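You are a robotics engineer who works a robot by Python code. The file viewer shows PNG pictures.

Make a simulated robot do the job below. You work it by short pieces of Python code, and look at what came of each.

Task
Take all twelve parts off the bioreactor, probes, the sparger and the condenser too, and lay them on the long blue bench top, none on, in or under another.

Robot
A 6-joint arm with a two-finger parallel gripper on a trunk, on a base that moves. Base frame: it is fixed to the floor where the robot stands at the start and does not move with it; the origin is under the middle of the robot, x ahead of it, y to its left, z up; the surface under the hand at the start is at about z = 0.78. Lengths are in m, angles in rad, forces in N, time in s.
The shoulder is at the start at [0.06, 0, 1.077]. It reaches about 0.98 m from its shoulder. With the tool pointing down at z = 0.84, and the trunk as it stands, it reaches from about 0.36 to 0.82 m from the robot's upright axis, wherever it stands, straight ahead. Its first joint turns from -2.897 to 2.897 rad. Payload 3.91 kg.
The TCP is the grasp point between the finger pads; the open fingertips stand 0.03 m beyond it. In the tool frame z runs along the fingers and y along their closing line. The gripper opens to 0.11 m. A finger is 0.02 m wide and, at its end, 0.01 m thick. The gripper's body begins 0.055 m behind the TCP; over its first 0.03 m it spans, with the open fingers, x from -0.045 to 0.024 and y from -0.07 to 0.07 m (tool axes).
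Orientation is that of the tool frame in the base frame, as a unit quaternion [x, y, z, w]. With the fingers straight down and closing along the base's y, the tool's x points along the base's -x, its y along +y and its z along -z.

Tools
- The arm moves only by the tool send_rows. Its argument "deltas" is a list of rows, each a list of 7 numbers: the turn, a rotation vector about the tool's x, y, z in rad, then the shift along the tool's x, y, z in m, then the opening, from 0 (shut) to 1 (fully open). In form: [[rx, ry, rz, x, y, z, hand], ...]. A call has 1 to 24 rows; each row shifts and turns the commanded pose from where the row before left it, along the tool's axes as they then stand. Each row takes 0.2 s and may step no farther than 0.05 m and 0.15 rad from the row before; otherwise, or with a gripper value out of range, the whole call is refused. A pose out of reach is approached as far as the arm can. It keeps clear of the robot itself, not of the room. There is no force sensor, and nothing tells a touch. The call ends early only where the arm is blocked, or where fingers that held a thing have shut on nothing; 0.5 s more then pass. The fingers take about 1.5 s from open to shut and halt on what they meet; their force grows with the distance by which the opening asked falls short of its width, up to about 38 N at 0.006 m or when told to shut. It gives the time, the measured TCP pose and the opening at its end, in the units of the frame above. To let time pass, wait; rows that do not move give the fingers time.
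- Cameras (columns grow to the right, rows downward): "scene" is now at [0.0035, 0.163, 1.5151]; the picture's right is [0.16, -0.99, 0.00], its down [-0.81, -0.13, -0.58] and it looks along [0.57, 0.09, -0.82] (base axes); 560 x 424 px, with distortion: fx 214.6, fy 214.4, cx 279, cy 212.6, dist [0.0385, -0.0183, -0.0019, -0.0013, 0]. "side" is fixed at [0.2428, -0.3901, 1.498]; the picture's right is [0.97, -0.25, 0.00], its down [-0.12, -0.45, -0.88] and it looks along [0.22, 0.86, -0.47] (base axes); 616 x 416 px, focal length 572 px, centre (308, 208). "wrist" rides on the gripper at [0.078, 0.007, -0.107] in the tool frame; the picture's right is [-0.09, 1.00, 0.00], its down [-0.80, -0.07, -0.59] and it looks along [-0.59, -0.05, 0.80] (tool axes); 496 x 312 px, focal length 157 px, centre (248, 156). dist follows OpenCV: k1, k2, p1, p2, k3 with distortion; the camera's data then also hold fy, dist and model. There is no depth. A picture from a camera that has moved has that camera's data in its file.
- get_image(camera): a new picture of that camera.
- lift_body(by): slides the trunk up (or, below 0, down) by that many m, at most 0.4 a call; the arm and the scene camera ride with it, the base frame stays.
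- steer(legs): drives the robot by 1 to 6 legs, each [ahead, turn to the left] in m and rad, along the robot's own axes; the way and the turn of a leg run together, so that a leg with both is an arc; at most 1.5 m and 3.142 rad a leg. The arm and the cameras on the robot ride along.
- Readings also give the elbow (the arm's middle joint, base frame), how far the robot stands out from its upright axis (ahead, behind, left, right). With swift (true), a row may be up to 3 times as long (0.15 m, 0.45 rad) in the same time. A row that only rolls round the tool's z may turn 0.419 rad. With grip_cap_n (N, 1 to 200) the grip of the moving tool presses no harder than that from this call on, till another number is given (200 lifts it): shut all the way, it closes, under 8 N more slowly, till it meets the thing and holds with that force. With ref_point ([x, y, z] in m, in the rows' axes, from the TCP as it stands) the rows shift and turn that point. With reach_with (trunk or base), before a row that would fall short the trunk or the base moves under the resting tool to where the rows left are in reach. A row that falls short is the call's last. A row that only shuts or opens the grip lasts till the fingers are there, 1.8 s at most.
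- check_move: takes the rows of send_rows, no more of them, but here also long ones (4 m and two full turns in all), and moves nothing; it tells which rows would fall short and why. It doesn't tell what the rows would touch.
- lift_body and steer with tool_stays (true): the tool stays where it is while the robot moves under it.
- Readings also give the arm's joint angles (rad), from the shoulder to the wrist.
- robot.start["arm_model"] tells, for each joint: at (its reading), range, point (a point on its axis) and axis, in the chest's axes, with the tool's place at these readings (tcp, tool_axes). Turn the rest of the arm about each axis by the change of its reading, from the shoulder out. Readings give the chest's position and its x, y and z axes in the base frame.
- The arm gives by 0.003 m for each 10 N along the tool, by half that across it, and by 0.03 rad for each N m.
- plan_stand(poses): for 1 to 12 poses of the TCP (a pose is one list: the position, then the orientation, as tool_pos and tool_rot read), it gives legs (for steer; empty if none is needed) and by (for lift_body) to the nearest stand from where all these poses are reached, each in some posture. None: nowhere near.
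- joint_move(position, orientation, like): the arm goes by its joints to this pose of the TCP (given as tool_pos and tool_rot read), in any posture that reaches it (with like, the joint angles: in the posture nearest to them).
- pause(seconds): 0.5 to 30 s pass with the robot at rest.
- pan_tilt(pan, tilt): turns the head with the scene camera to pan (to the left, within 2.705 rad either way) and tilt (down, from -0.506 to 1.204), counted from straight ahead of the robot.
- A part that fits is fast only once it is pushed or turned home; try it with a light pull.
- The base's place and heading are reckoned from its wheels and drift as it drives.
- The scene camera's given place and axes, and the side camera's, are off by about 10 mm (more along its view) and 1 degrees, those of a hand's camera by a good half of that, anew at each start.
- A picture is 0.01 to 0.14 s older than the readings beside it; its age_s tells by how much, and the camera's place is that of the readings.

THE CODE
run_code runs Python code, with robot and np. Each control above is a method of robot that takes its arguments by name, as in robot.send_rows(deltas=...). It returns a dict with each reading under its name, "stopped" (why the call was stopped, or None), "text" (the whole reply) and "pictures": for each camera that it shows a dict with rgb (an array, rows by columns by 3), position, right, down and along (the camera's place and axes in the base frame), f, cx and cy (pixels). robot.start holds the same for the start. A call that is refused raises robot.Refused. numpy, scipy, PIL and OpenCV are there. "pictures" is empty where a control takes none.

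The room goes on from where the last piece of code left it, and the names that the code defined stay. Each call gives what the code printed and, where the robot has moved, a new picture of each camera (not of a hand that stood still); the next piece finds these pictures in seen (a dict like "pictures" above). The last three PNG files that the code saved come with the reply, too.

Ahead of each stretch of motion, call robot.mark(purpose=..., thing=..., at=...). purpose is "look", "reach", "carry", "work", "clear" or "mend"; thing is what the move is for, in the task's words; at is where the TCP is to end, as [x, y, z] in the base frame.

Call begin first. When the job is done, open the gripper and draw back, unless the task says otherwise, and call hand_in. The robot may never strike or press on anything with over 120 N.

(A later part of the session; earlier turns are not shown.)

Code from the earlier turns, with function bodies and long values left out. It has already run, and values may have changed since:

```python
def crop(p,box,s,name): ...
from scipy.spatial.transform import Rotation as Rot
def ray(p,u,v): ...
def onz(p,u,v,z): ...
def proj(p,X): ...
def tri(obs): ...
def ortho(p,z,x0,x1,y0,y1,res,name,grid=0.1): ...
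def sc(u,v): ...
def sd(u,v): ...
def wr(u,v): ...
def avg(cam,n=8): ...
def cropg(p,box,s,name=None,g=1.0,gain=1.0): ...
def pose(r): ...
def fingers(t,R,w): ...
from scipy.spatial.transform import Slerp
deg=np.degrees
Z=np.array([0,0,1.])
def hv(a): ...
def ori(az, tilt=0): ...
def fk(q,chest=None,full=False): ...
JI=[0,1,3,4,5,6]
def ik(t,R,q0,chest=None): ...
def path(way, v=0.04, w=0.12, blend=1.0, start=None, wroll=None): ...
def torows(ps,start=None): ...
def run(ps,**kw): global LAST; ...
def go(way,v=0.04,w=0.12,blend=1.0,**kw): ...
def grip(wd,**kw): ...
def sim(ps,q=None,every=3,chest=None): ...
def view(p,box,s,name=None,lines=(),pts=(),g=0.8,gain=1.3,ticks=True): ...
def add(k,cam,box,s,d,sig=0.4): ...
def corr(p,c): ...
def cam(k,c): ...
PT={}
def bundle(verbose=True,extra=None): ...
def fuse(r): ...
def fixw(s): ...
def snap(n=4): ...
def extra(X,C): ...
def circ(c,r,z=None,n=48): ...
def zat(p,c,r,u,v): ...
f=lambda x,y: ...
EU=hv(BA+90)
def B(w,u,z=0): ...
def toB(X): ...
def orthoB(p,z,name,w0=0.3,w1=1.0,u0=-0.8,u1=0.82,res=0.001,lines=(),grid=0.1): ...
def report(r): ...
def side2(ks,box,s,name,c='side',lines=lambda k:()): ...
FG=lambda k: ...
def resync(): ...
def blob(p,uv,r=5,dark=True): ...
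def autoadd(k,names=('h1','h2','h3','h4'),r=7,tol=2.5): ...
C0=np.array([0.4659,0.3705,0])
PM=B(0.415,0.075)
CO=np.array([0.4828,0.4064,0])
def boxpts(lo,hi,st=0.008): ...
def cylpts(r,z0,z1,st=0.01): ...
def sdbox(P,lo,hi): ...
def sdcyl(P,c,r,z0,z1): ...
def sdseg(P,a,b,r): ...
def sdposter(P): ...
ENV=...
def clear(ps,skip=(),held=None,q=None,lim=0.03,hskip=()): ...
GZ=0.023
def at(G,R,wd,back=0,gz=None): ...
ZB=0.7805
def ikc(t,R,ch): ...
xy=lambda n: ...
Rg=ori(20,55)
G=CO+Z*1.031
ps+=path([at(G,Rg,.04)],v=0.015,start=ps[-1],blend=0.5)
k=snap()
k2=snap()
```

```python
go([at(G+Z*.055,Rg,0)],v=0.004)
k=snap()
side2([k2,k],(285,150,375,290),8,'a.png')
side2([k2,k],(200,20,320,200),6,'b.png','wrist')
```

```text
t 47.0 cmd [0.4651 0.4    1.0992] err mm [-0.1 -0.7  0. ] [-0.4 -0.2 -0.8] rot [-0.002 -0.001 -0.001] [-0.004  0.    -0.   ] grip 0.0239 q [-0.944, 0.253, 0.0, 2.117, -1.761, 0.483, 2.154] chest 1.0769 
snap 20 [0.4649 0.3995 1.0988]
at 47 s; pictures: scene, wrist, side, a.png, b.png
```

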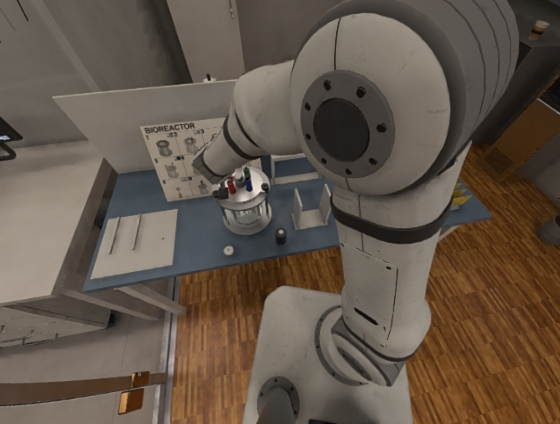

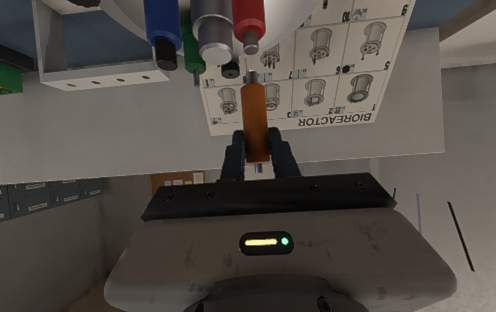

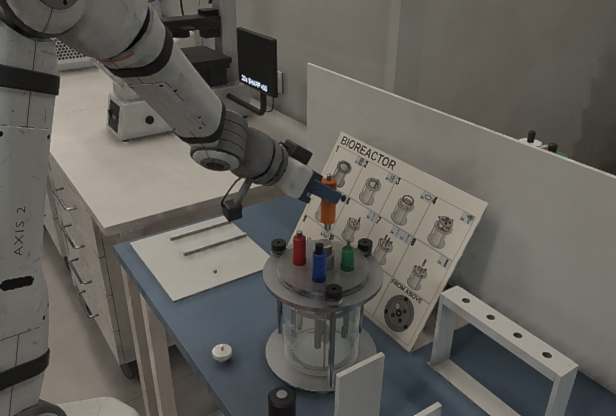

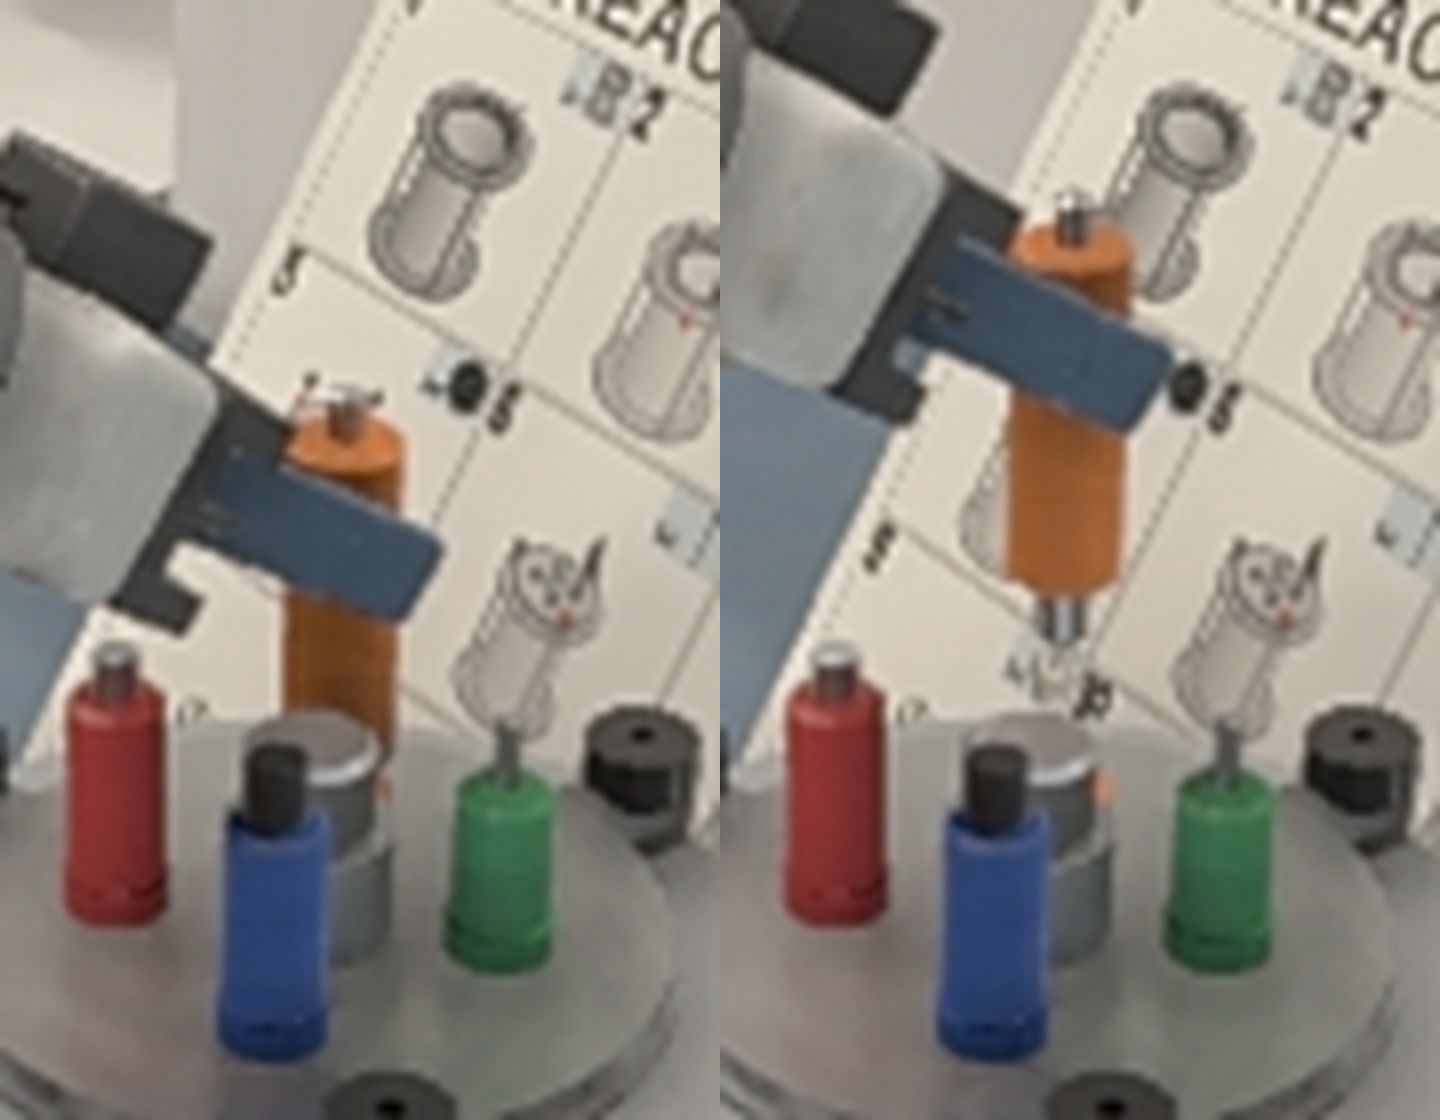

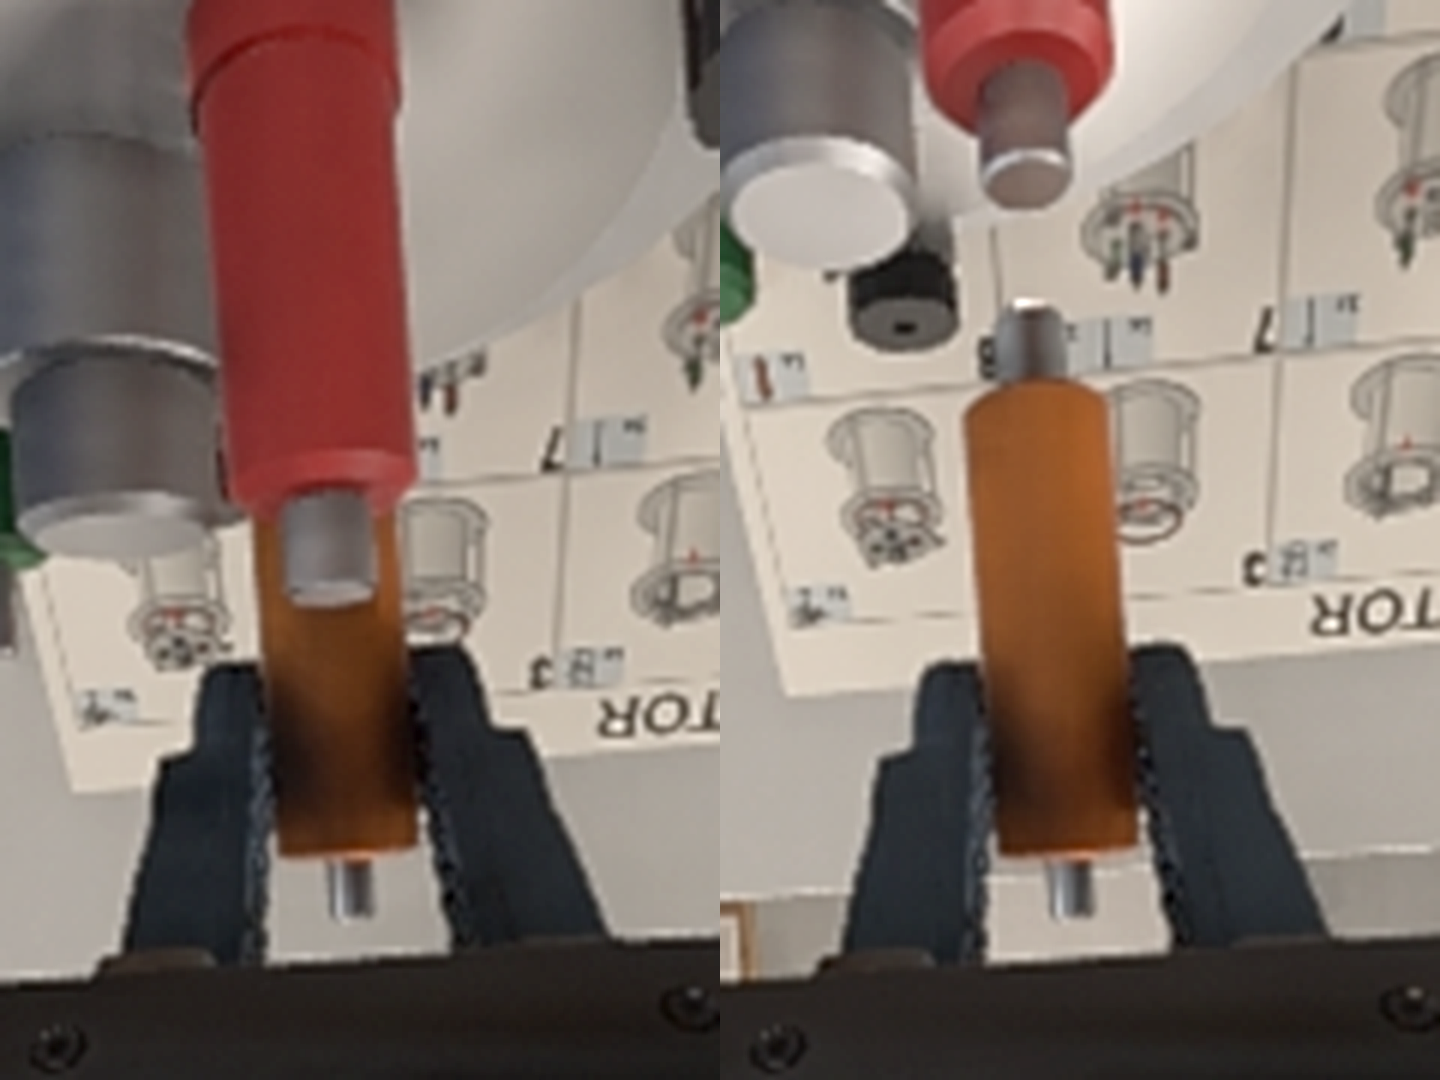

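```python
def rod(Rg,segs,gz=None):
    P=np.concatenate([cylpts(r,a,b) for r,a,b in segs]); return P@Rg+Z*(GZ if gz is None else gz)
del ENV['cond']
held=rod(Rg,[(.012,-.052,.023),(.006,-.068,-.052),(.004,.023,.034)])
Rl=ori(20,-35); GL=B(.475,.425,ZB+.0115)
ps=path([at(B(.59,.24,1.105),ori(20,50),0),at(B(.55,.38,1.07),ori(20,15),0),at(B(.49,.425,.93),ori(20,-25),0),at(GL+Z*.06,Rl,0),at(GL+Z*.014,Rl,0)],v=0.035,w=0.1)
ps+=path([at(GL,Rl,0)],v=0.005,start=ps[-1],blend=0.5)
sim(ps); clear(ps,held=held); print(len(ps),robot.check_move(deltas=torows(ps[:24]))['text'])
```

```text
0 [0.462 0.406 1.105] [-0.96  0.25  0.    2.09 -1.64  0.48  2.04] dq 0.12 
3 [0.43  0.462 1.111] [-1.03  0.32  0.    1.84 -0.8   0.58  1.27] dq 0.24 
6 [0.394 0.521 1.097] [-1.08  0.47  0.    1.56 -0.33  0.86  0.92] dq 0.12 
9 [0.366 0.551 1.056] [-1.08  0.63  0.    1.37 -0.06  1.08  0.76] dq 0.08 
12 [0.342 0.562 0.996] [-1.06  0.8   0.    1.23  0.14  1.27  0.66] dq 0.06 
15 [0.32  0.57  0.927] [-1.04  1.01  0.    1.09  0.31  1.44  0.59] dq 0.07 
18 [0.312 0.567 0.834] [-1.03  1.2   0.    1.    0.37  1.45  0.54] dq 0.05 
21 [0.312 0.567 0.818] [-1.03  1.22  0.    0.99  0.37  1.44  0.54] dq 0.01 
23 [0.312 0.567 0.811] [-1.03  1.24  0.    0.98  0.37  1.43  0.53] dq 0.00 
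clearances: fing-bench 0mm@23, held-bench 0mm@23, fing-mat 24mm@23, held-hub 25mm@0
24 every row is in reach
at 47 s; pictures: scene, wrist, side
```

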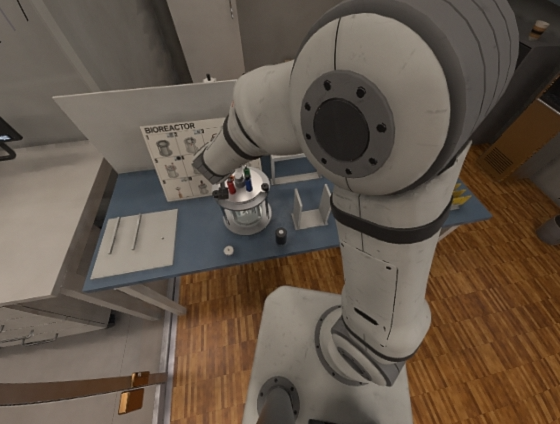

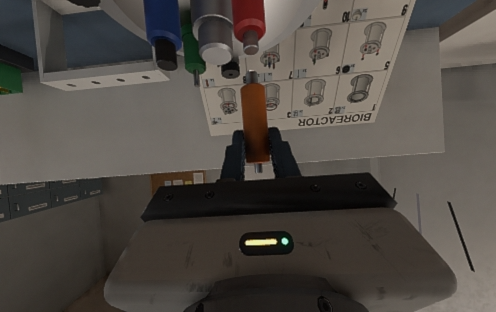

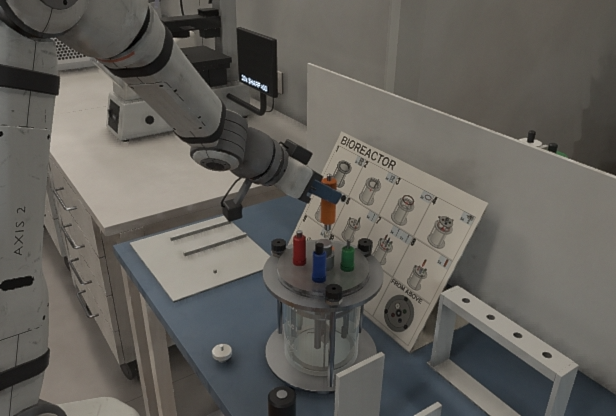

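```python
robot.mark(purpose='carry',thing='condenser',at=list(ps[-1][0]))
run(ps)
k2=snap()
side2([k,k2],(200,40,320,200),6,'b.png','wrist')
view(cam(k2,'side'),(160,230,280,340),9,'a.png',FG(k2))
```

```text
t 52.1 cmd [0.3124 0.5669 0.8108] err mm [-2.3  0.2  0.2] [-0.7  0.2  0.8] rot [ 0.001 -0.    -0.005] [ 0.     0.001 -0.003] grip 0.0239 q [-1.033, 1.234, 0.0, 0.988, 0.375, 1.428, 0.529] chest 1.077 
snap 21 [0.3109 0.5671 0.8113]
at 52 s; pictures: scene, wrist, side, b.png, a.png
```

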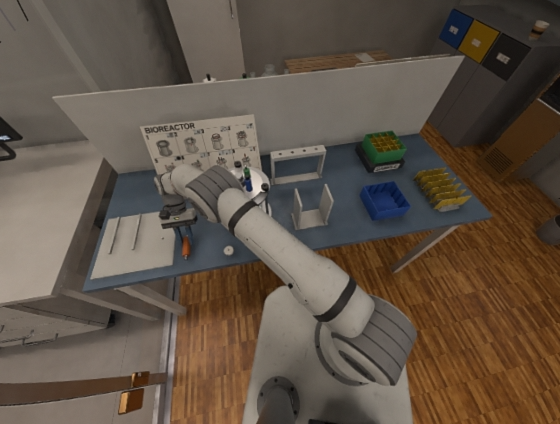

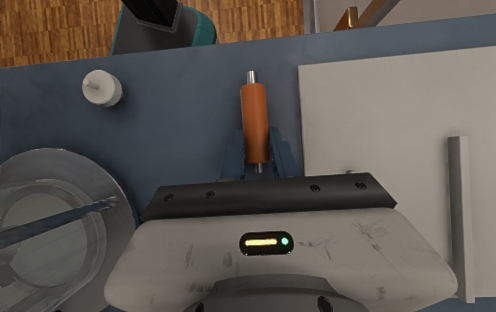

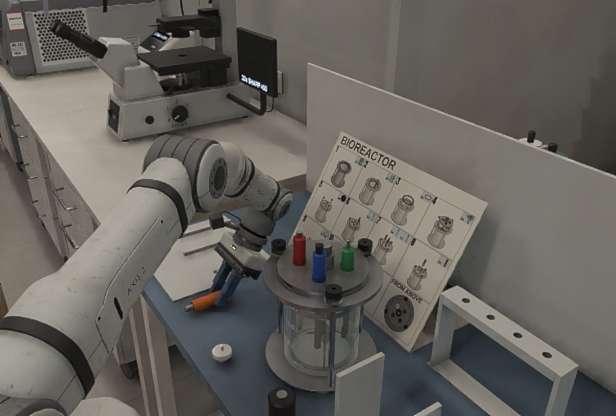

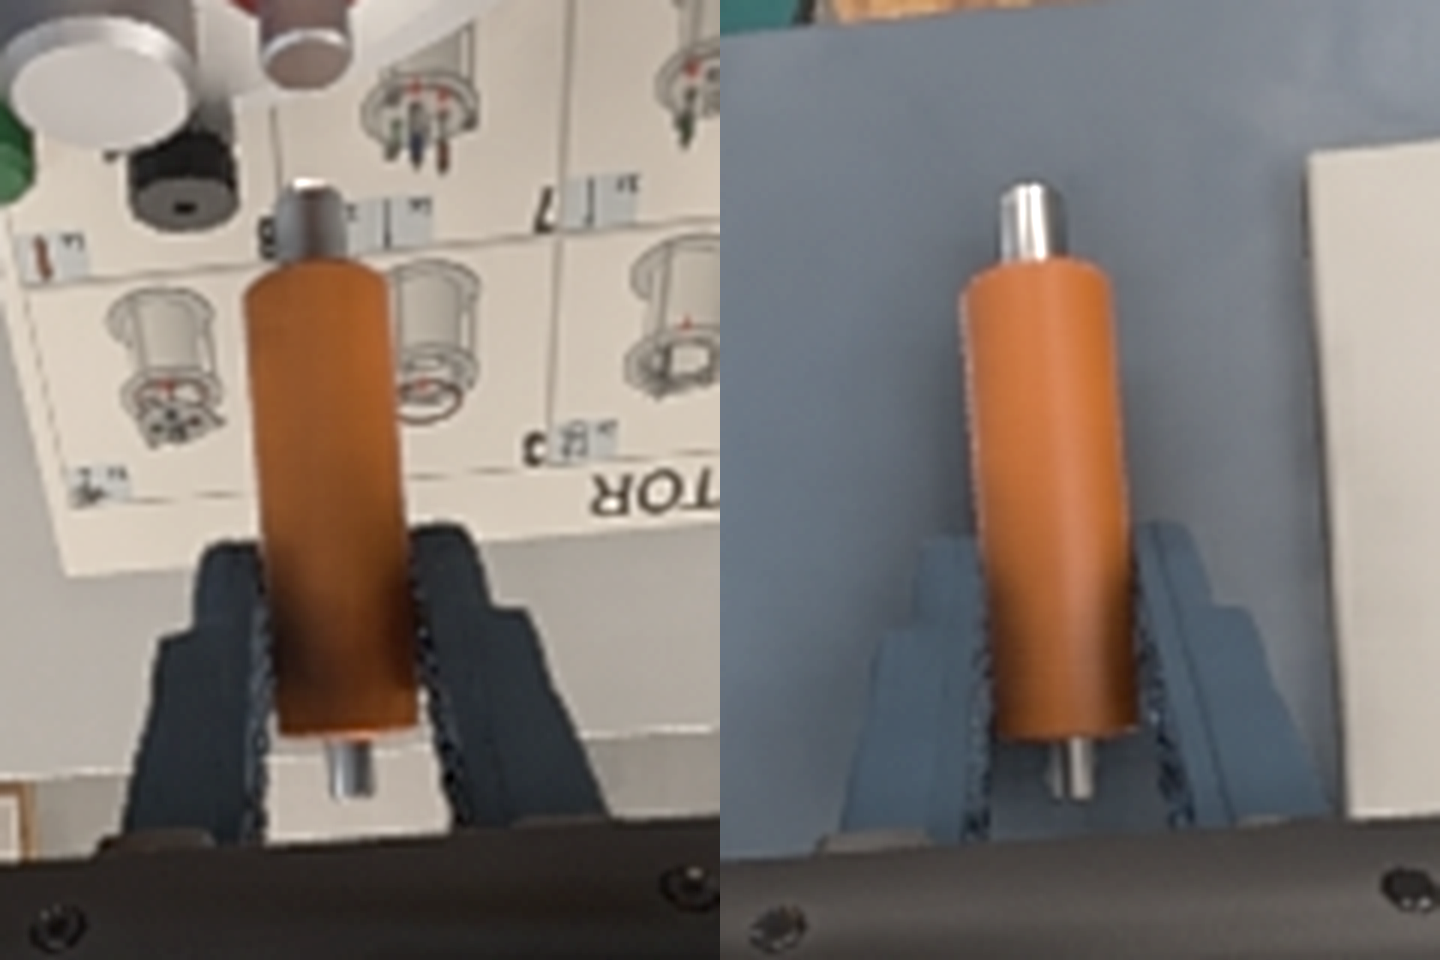

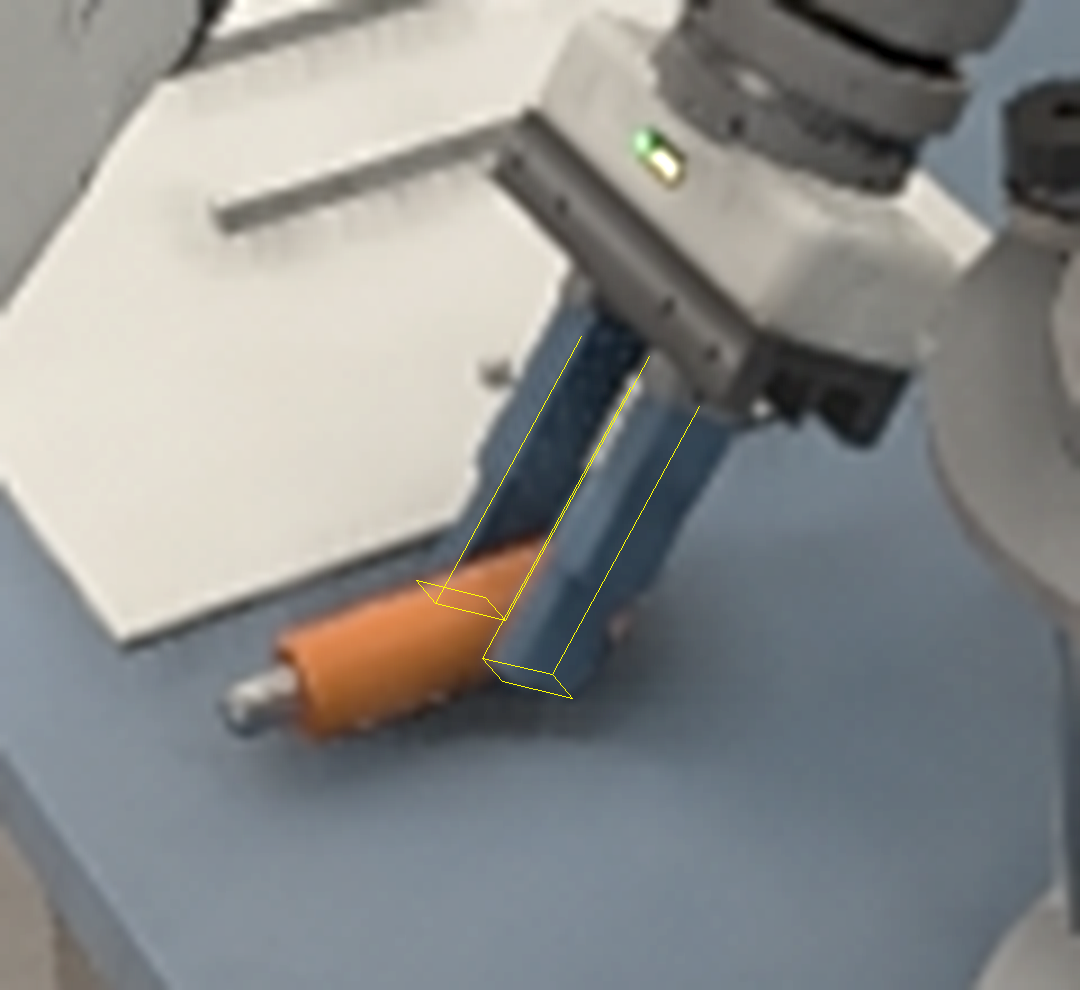

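```python
robot.mark(purpose='clear',thing='condenser',at=list(at(GL+Z*.06,Rl,0)[0]))
grip(0.036)
k=snap()
side2([k2,k],(200,40,320,200),6,'b.png','wrist')
ENV['cond']=lambda P:sdseg(P,B(.405,.425,ZB+.012),B(.51,.425,ZB+.012),.012)
# plan red
for az,th in ((10,60),(20,60),(0,60),(15,55)):
    Rg=ori(az,th); G=xy('red')+Z*1.002
    ps=path([at(GL+Z*.05,Rl,.036),at(B(.47,.41,.95),ori(20,-15),.036),at(B(.47,.33,1.06),ori(az,25),.036),at(G+Z*.01,Rg,.036,.06),at(G,Rg,.036,.035)],w=0.1)
    ps+=path([at(G,Rg,.036)],v=0.015,start=ps[-1],blend=0.5)
    sim(ps,every=6); clear(ps)
```

```text
t 53.0 cmd [0.3124 0.5669 0.8108] err mm [-1.   0.1 -0.4] [-0.9 -0.2 -0.4] rot [ 0.001 -0.    -0.005] [-0.    -0.001 -0.004] grip 0.0359 q [-1.033, 1.234, 0.0, 0.991, 0.375, 1.424, 0.527] chest 1.0769 
snap 22 [0.3115 0.5668 0.8104]
0 [0.312 0.567 0.821] [-1.03  1.22  0.    0.99  0.37  1.44  0.54] dq 0.01 
6 [0.308 0.535 0.99 ] [-1.1   0.68  0.    1.46  0.11  1.11  0.73] dq 0.08 
12 [0.319 0.469 1.076] [-1.2   0.32  0.    1.86 -0.53  0.79  1.37] dq 0.14 
18 [0.361 0.381 1.051] [-1.22  0.28  0.    2.3  -1.67  0.83  2.46] dq 0.17 
24 [0.41  0.384 1.014] [-1.11  0.41  0.    2.26 -1.89  0.83  2.62] dq 0.01 
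clearances: fing-cond 6mm@0, fing-hub 8mm@24, fing-red 8mm@23, fing-bench 10mm@0, fing-nL 13mm@24, fing-blue 18mm@24, fing-plate 18mm@24, fing-mat 20mm@0, fing-flange 28mm@24, fing-stand 30mm@24
0 [0.312 0.567 0.821] [-1.03  1.22  0.    0.99  0.37  1.44  0.54] dq 0.01 
6 [0.308 0.535 0.99 ] [-1.1   0.68  0.    1.46  0.11  1.1   0.7 ] dq 0.09 
12 [0.32  0.466 1.076] [-1.18  0.29  0.    1.91 -0.51  0.7   1.19] dq 0.15 
18 [0.364 0.37  1.051] [-1.15  0.22  0.    2.4  -1.95  0.71  2.56] dq 0.20 
24 [0.411 0.38  1.014] [-1.05  0.37  0.    2.34 -2.18  0.75  2.73] dq 0.01 
clearances: fing-hub 3mm@24, fing-cond 6mm@0, fing-red 8mm@23, fing-bench 10mm@0, fing-nL 12mm@23, fing-blue 14mm@24, fing-plate 18mm@24, fing-mat 20mm@0, fing-flange 28mm@24, fing-stand 30mm@24
0 [0.312 0.567 0.821] [-1.03  1.22  0.    0.99  0.37  1.44  0.54] dq 0.01 
6 [0.308 0.538 0.987] [-1.1   0.7   0.    1.44  0.12  1.13  0.74] dq 0.07 
12 [0.317 0.48  1.069] [-1.2   0.39  0.    1.77 -0.43  0.9   1.42] dq 0.13 
18 [0.35  0.403 1.059] [-1.27  0.32  0.    2.14 -1.33  0.91  2.28] dq 0.15 
24 [0.405 0.387 1.016] [-1.16  0.45  0.    2.18 -1.63  0.92  2.53] dq 0.03 
25 [0.41  0.387 1.014] [-1.15  0.46  0.    2.17 -1.65  0.92  2.54] dq 0.01 
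clearances: fing-cond 6mm@0, fing-red 8mm@24, fing-bench 10mm@0, fing-hub 11mm@25, fing-nL 13mm@25, fing-blue 16mm@25, fing-plate 18mm@25, fing-mat 20mm@0, fing-flange 28mm@25, fing-stand 30mm@25
0 [0.312 0.567 0.821] [-1.03  1.22  0.    0.99  0.37  1.44  0.54] dq 0.01 
6 [0.308 0.535 0.991] [-1.1   0.68  0.    1.47  0.11  1.1   0.71] dq 0.08 
12 [0.321 0.466 1.076] [-1.19  0.3   0.    1.9  -0.54  0.74  1.29] dq 0.15 
18 [0.378 0.374 1.043] [-1.13  0.26  0.    2.33 -1.8   0.7   2.46] dq 0.13 
23 [0.411 0.382 1.015] [-1.06  0.36  0.    2.27 -1.93  0.68  2.55] dq 0.02 
clearances: fing-hub 5mm@23, fing-cond 6mm@0, fing-red 8mm@23, fing-bench 10mm@0, fing-nL 13mm@22, fing-blue 15mm@23, fing-plate 18mm@23, fing-mat 20mm@0, fing-flange 28mm@23, fing-stand 30mm@23
at 53 s; pictures: scene, wrist, side, b.png
```

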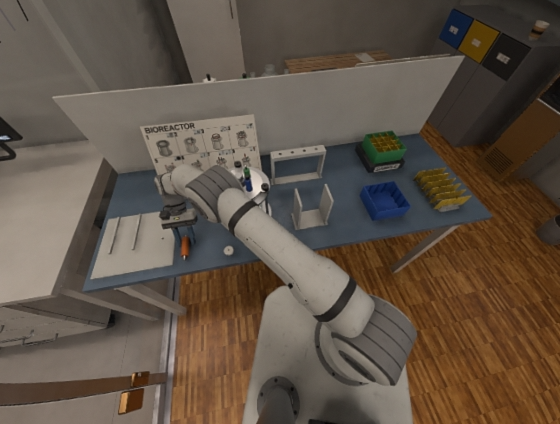

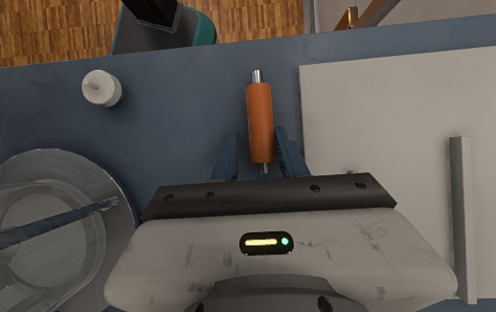

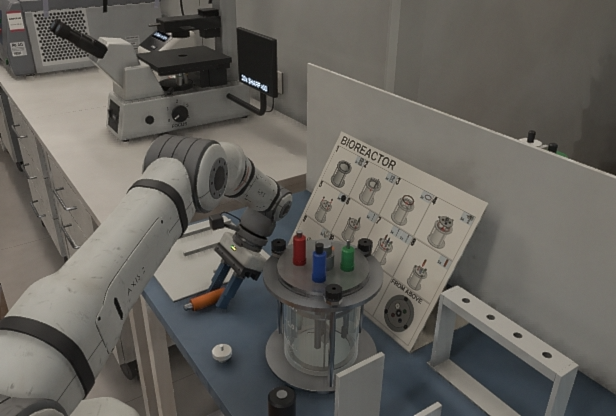

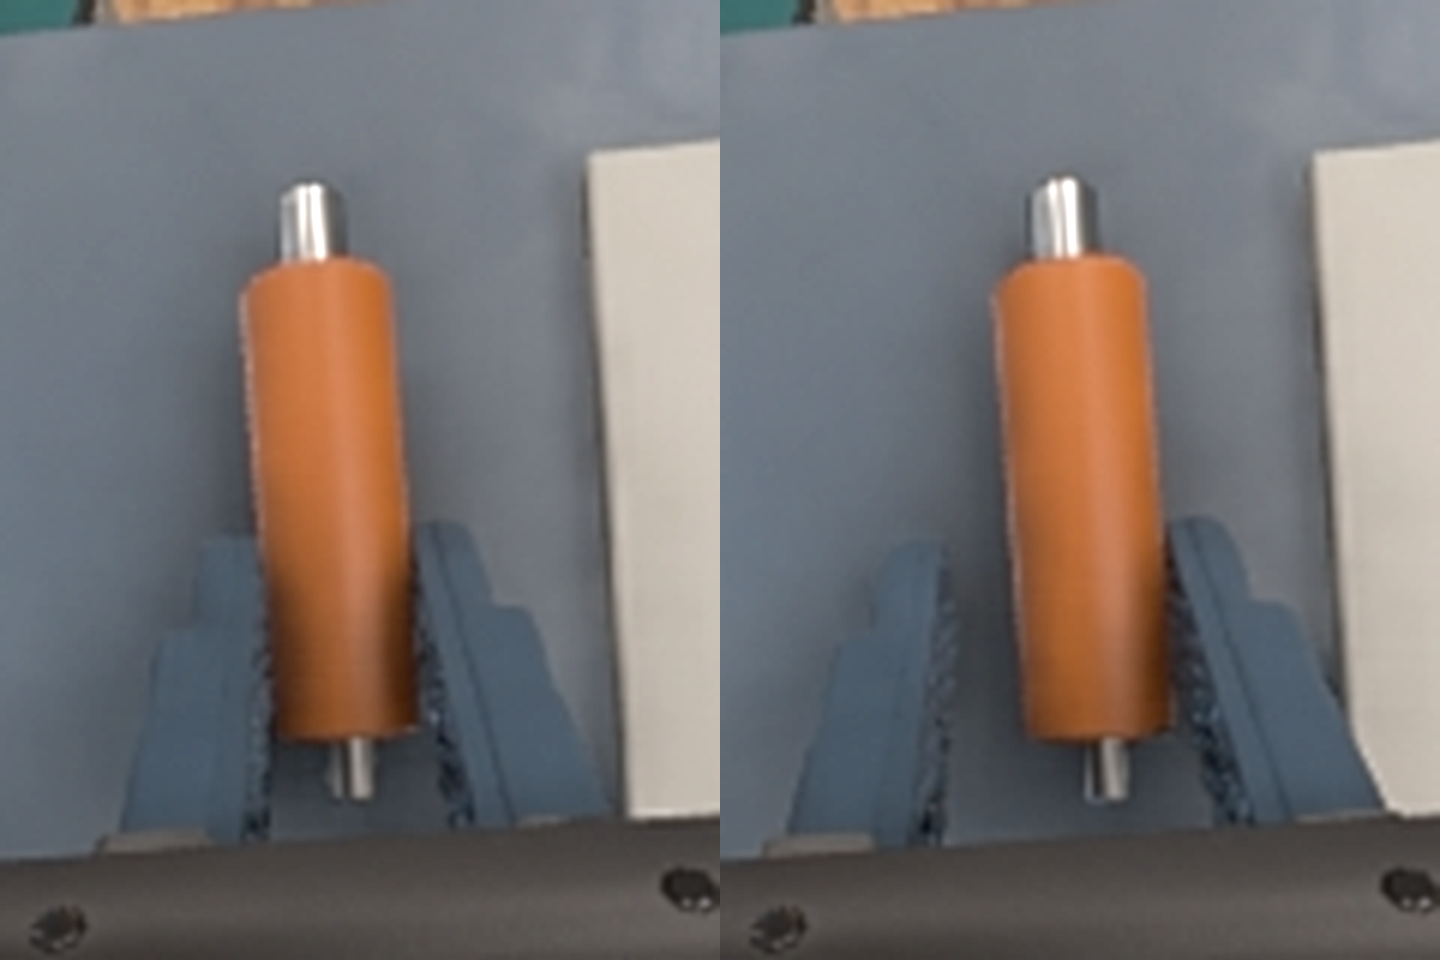

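```python
Rg=ori(8,60); G=xy('red')+Z*1.002
ps=path([at(GL+EU*.003+Z*.001,Rl,.04),at(GL+EU*.004+Z*.025,Rl,.04)],v=0.008,blend=0.4)
run(ps)
k=snap()
ps=path([at(GL+Z*.06,Rl,.04),at(B(.47,.41,.95),ori(20,-15),.038),at(B(.47,.33,1.06),ori(8,25),.036),at(G+Z*.01,Rg,.036,.06),at(G,Rg,.036,.035)],w=0.1)
ps+=path([at(G,Rg,.036)],v=0.015,start=ps[-1],blend=0.5)
clear(ps)
side2([22,k],(200,20,320,200),6,'b.png','wrist',lambda k:[[B(.40,.425,ZB+.012),B(.52,.425,ZB+.012)]])
```

```text
t 54.5 cmd [0.311  0.5706 0.8358] err mm [-1.5 -0.  -0. ] [-1.4 -0.5  0.4] rot [ 0.001 -0.    -0.005] [ 0.002  0.001 -0.003] grip 0.0398 q [-1.038, 1.196, 0.0, 0.995, 0.375, 1.457, 0.545] chest 1.0769 
snap 23 [0.3096 0.5704 0.836 ]
clearances: fing-red 8mm@23, fing-hub 9mm@24, fing-nL 13mm@24, fing-cond 17mm@0, fing-blue 17mm@24, fing-plate 18mm@24, fing-flange 28mm@24, fing-stand 30mm@24
at 55 s; pictures: scene, wrist, side, b.png
```

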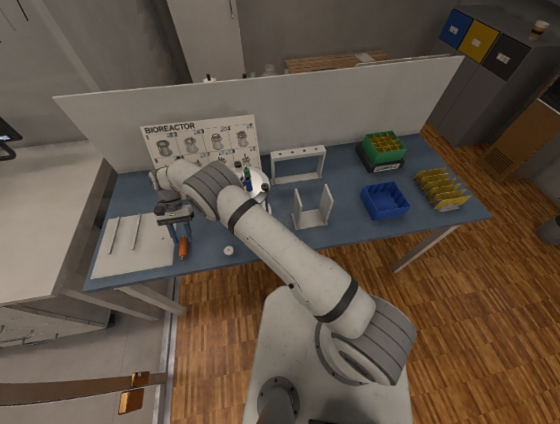

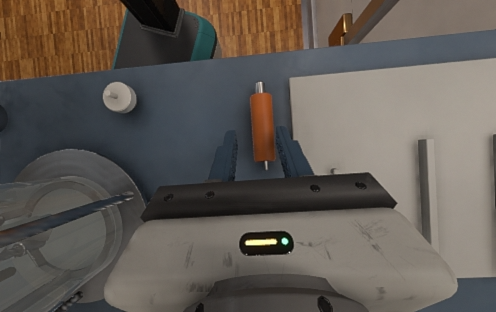

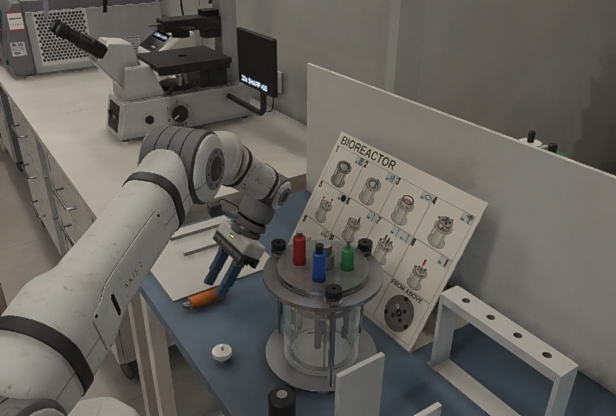

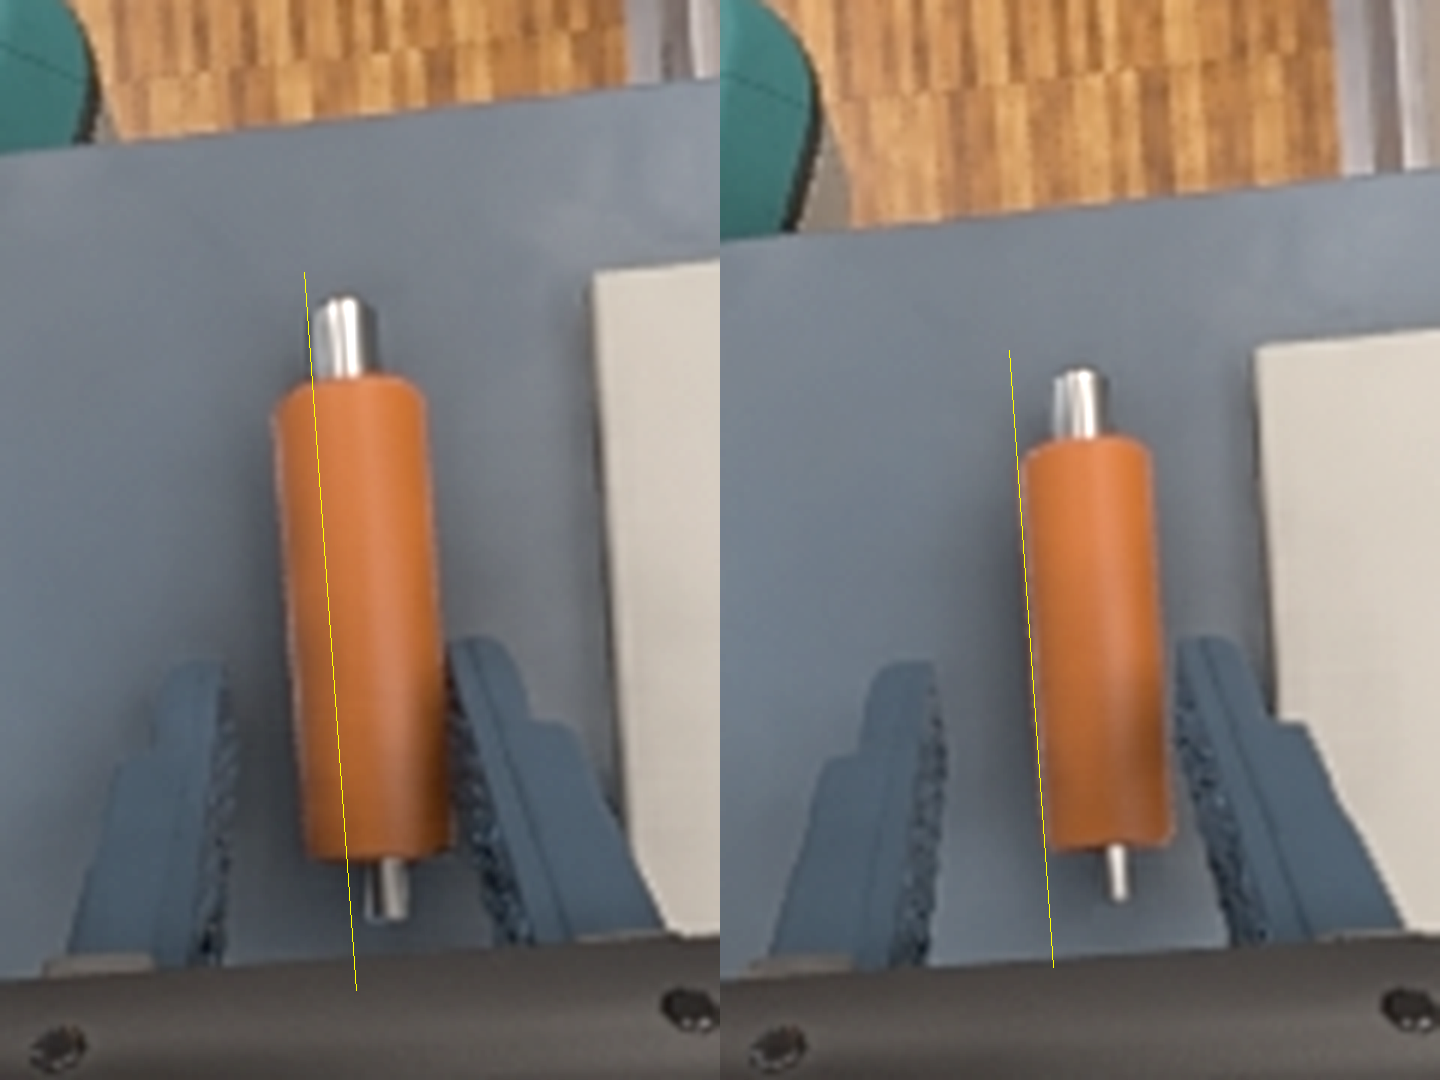

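```python
robot.mark(purpose='reach',thing='red probe',at=list(ps[-1][0]))
run(ps[:-4]); run(ps[-4:])
k=snap()
view(cam(k,'wrist'),(170,30,340,200),7,'a.png',FG(k)+[circ(PT['red'],.0095,z) for z in (.98,1.019)])
view(cam(k,'side'),(160,170,390,400),5,'b.png',FG(k)+[[B(.40,u,ZB+.012),B(.52,u,ZB+.012)] for u in (.425,.463)])
```

```text
t 59.2 cmd [0.3798 0.3803 1.031 ] err mm [0.2 0.4 0.5] [-0.1 -0.4  1. ] rot [-0.007 -0.002  0.   ] [-0.003 -0.002  0.004] grip 0.0368 q [-1.185, 0.347, 0.0, 2.293, -1.761, 0.867, 2.571] chest 1.0769 
t 60.4 cmd [0.4098 0.3845 1.0135] err mm [ 0.5 -1.4 -0. ] [-0.3 -0.9  0.5] rot [-0.006 -0.002  0.002] [-0.003 -0.002  0.001] grip 0.0368 q [-1.119, 0.414, 0.0, 2.253, -1.848, 0.843, 2.613] chest 1.0769 
snap 24 [0.4099 0.3833 1.0138]
at 60 s; pictures: scene, wrist, side, a.png, b.png
```

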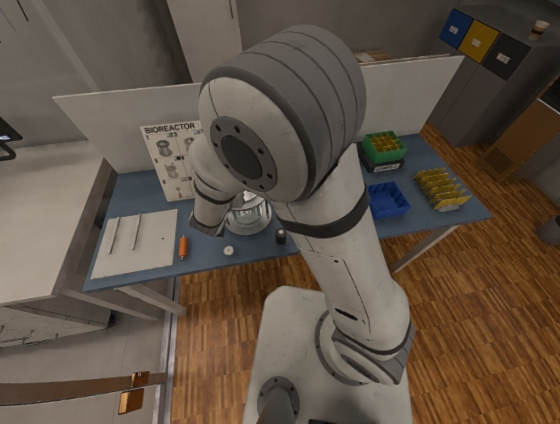

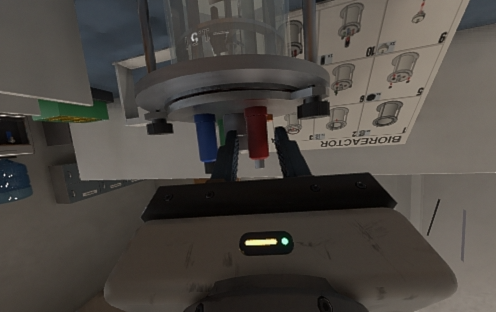

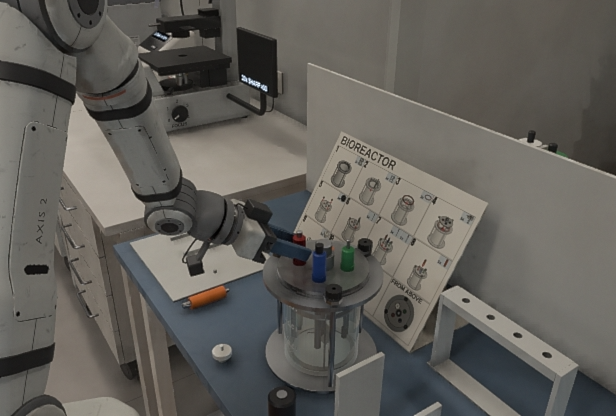

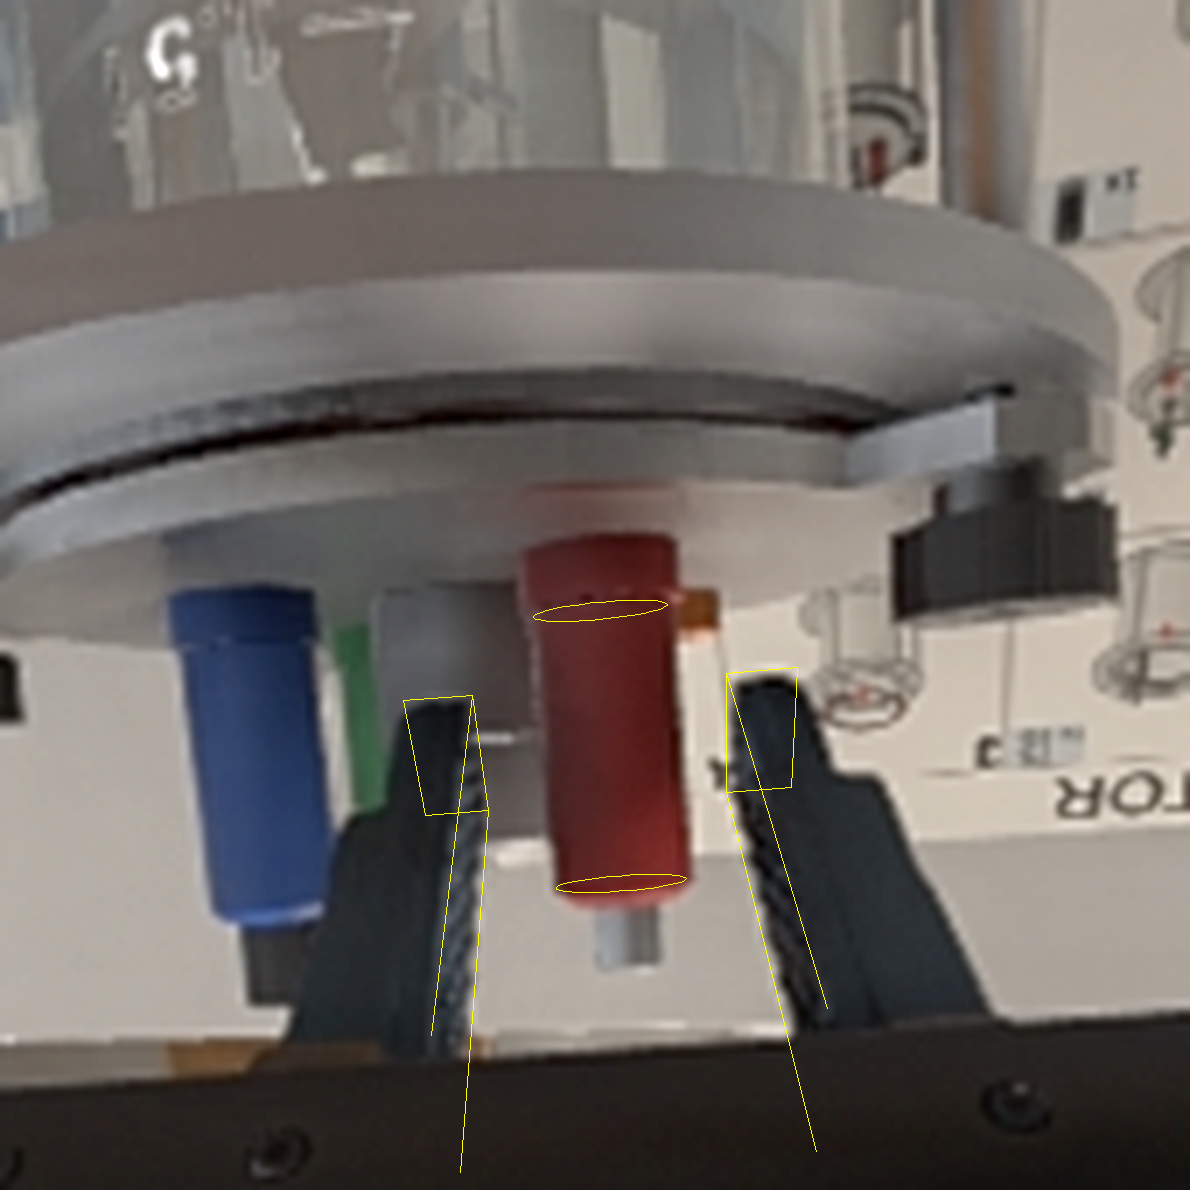

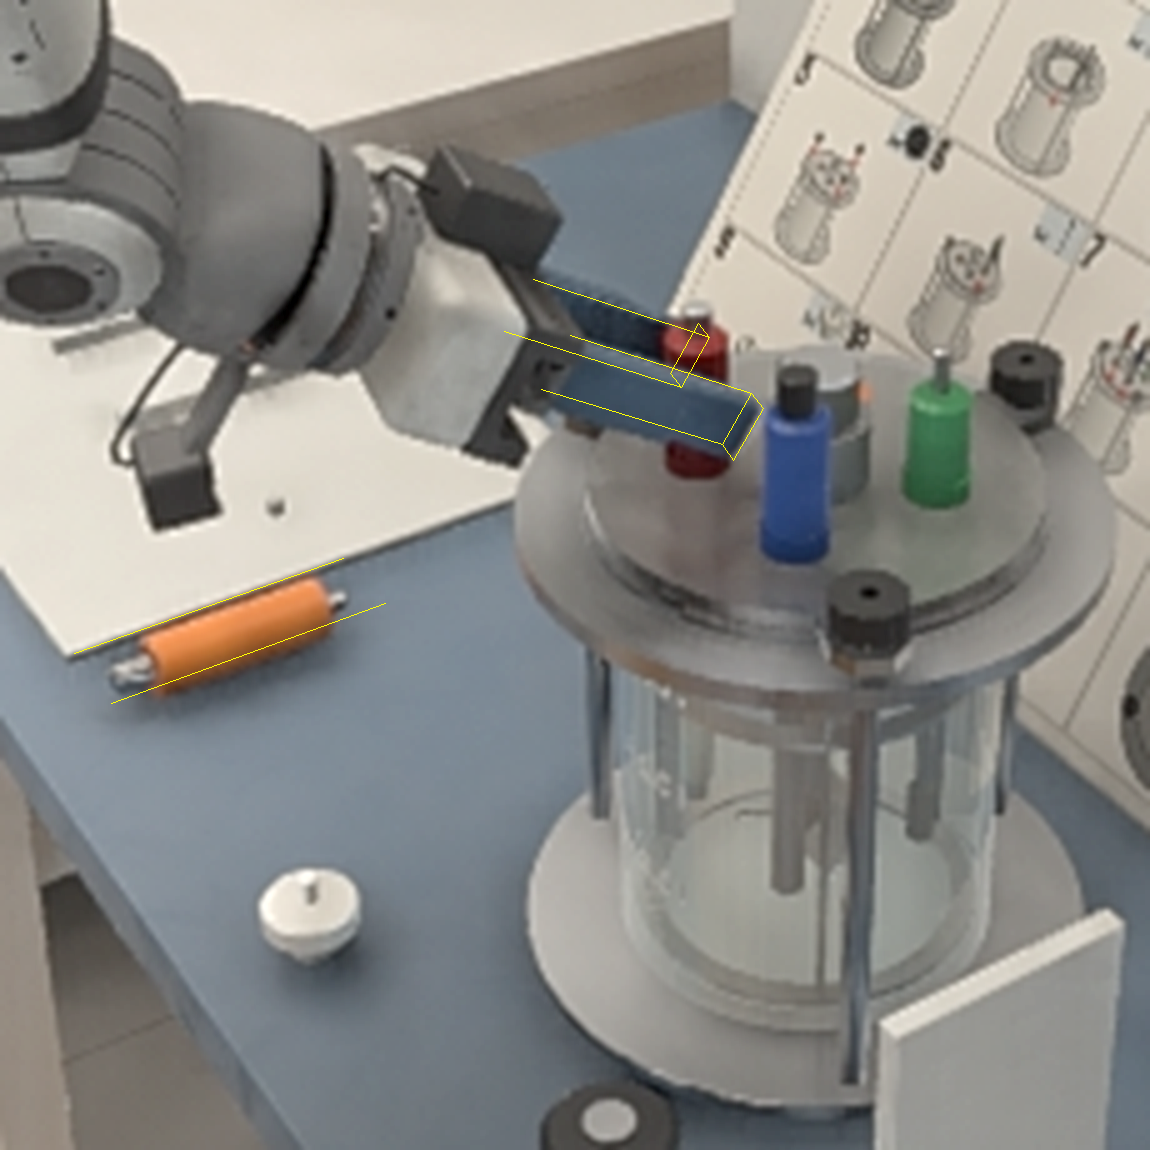

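```python
ENV['cond']=lambda P:sdseg(P,B(.405,.437,ZB+.012),B(.51,.437,ZB+.012),.012)
grip(0)
k=snap()
robot.mark(purpose='work',thing='red probe',at=list(at(G+Z*.165,Rg,0)[0]))
go([at(G+Z*.012,Rg,0)],v=0.003)
k2=snap()
side2([k,k2],(265,200,355,320),8,'a.png')
side2([k,k2],(200,70,320,200),7,'b.png','wrist')
```

```text
t 61.1 cmd [0.4098 0.3845 1.0135] err mm [-0.6 -0.9 -0.9] [-0.1  0.3  1. ] rot [-0.007 -0.002  0.   ] [-0.006 -0.002  0.004] grip 0.0193 q [-1.119, 0.414, 0.0, 2.251, -1.85, 0.841, 2.615] chest 1.0769 
snap 25 [0.4095 0.3842 1.0135]
t 62.6 cmd [0.4098 0.3845 1.0255] err mm [ 0.4  0.6 -1.2] [ 0.2 -0.1 -1.2] rot [-0.004  0.004 -0.001] [0.001 0.003 0.001] grip 0.0193 q [-1.119, 0.391, 0.0, 2.244, -1.813, 0.833, 2.566] chest 1.0769 
snap 26 [0.4101 0.3847 1.0243]
at 63 s; pictures: scene, wrist, side, a.png, b.png
```

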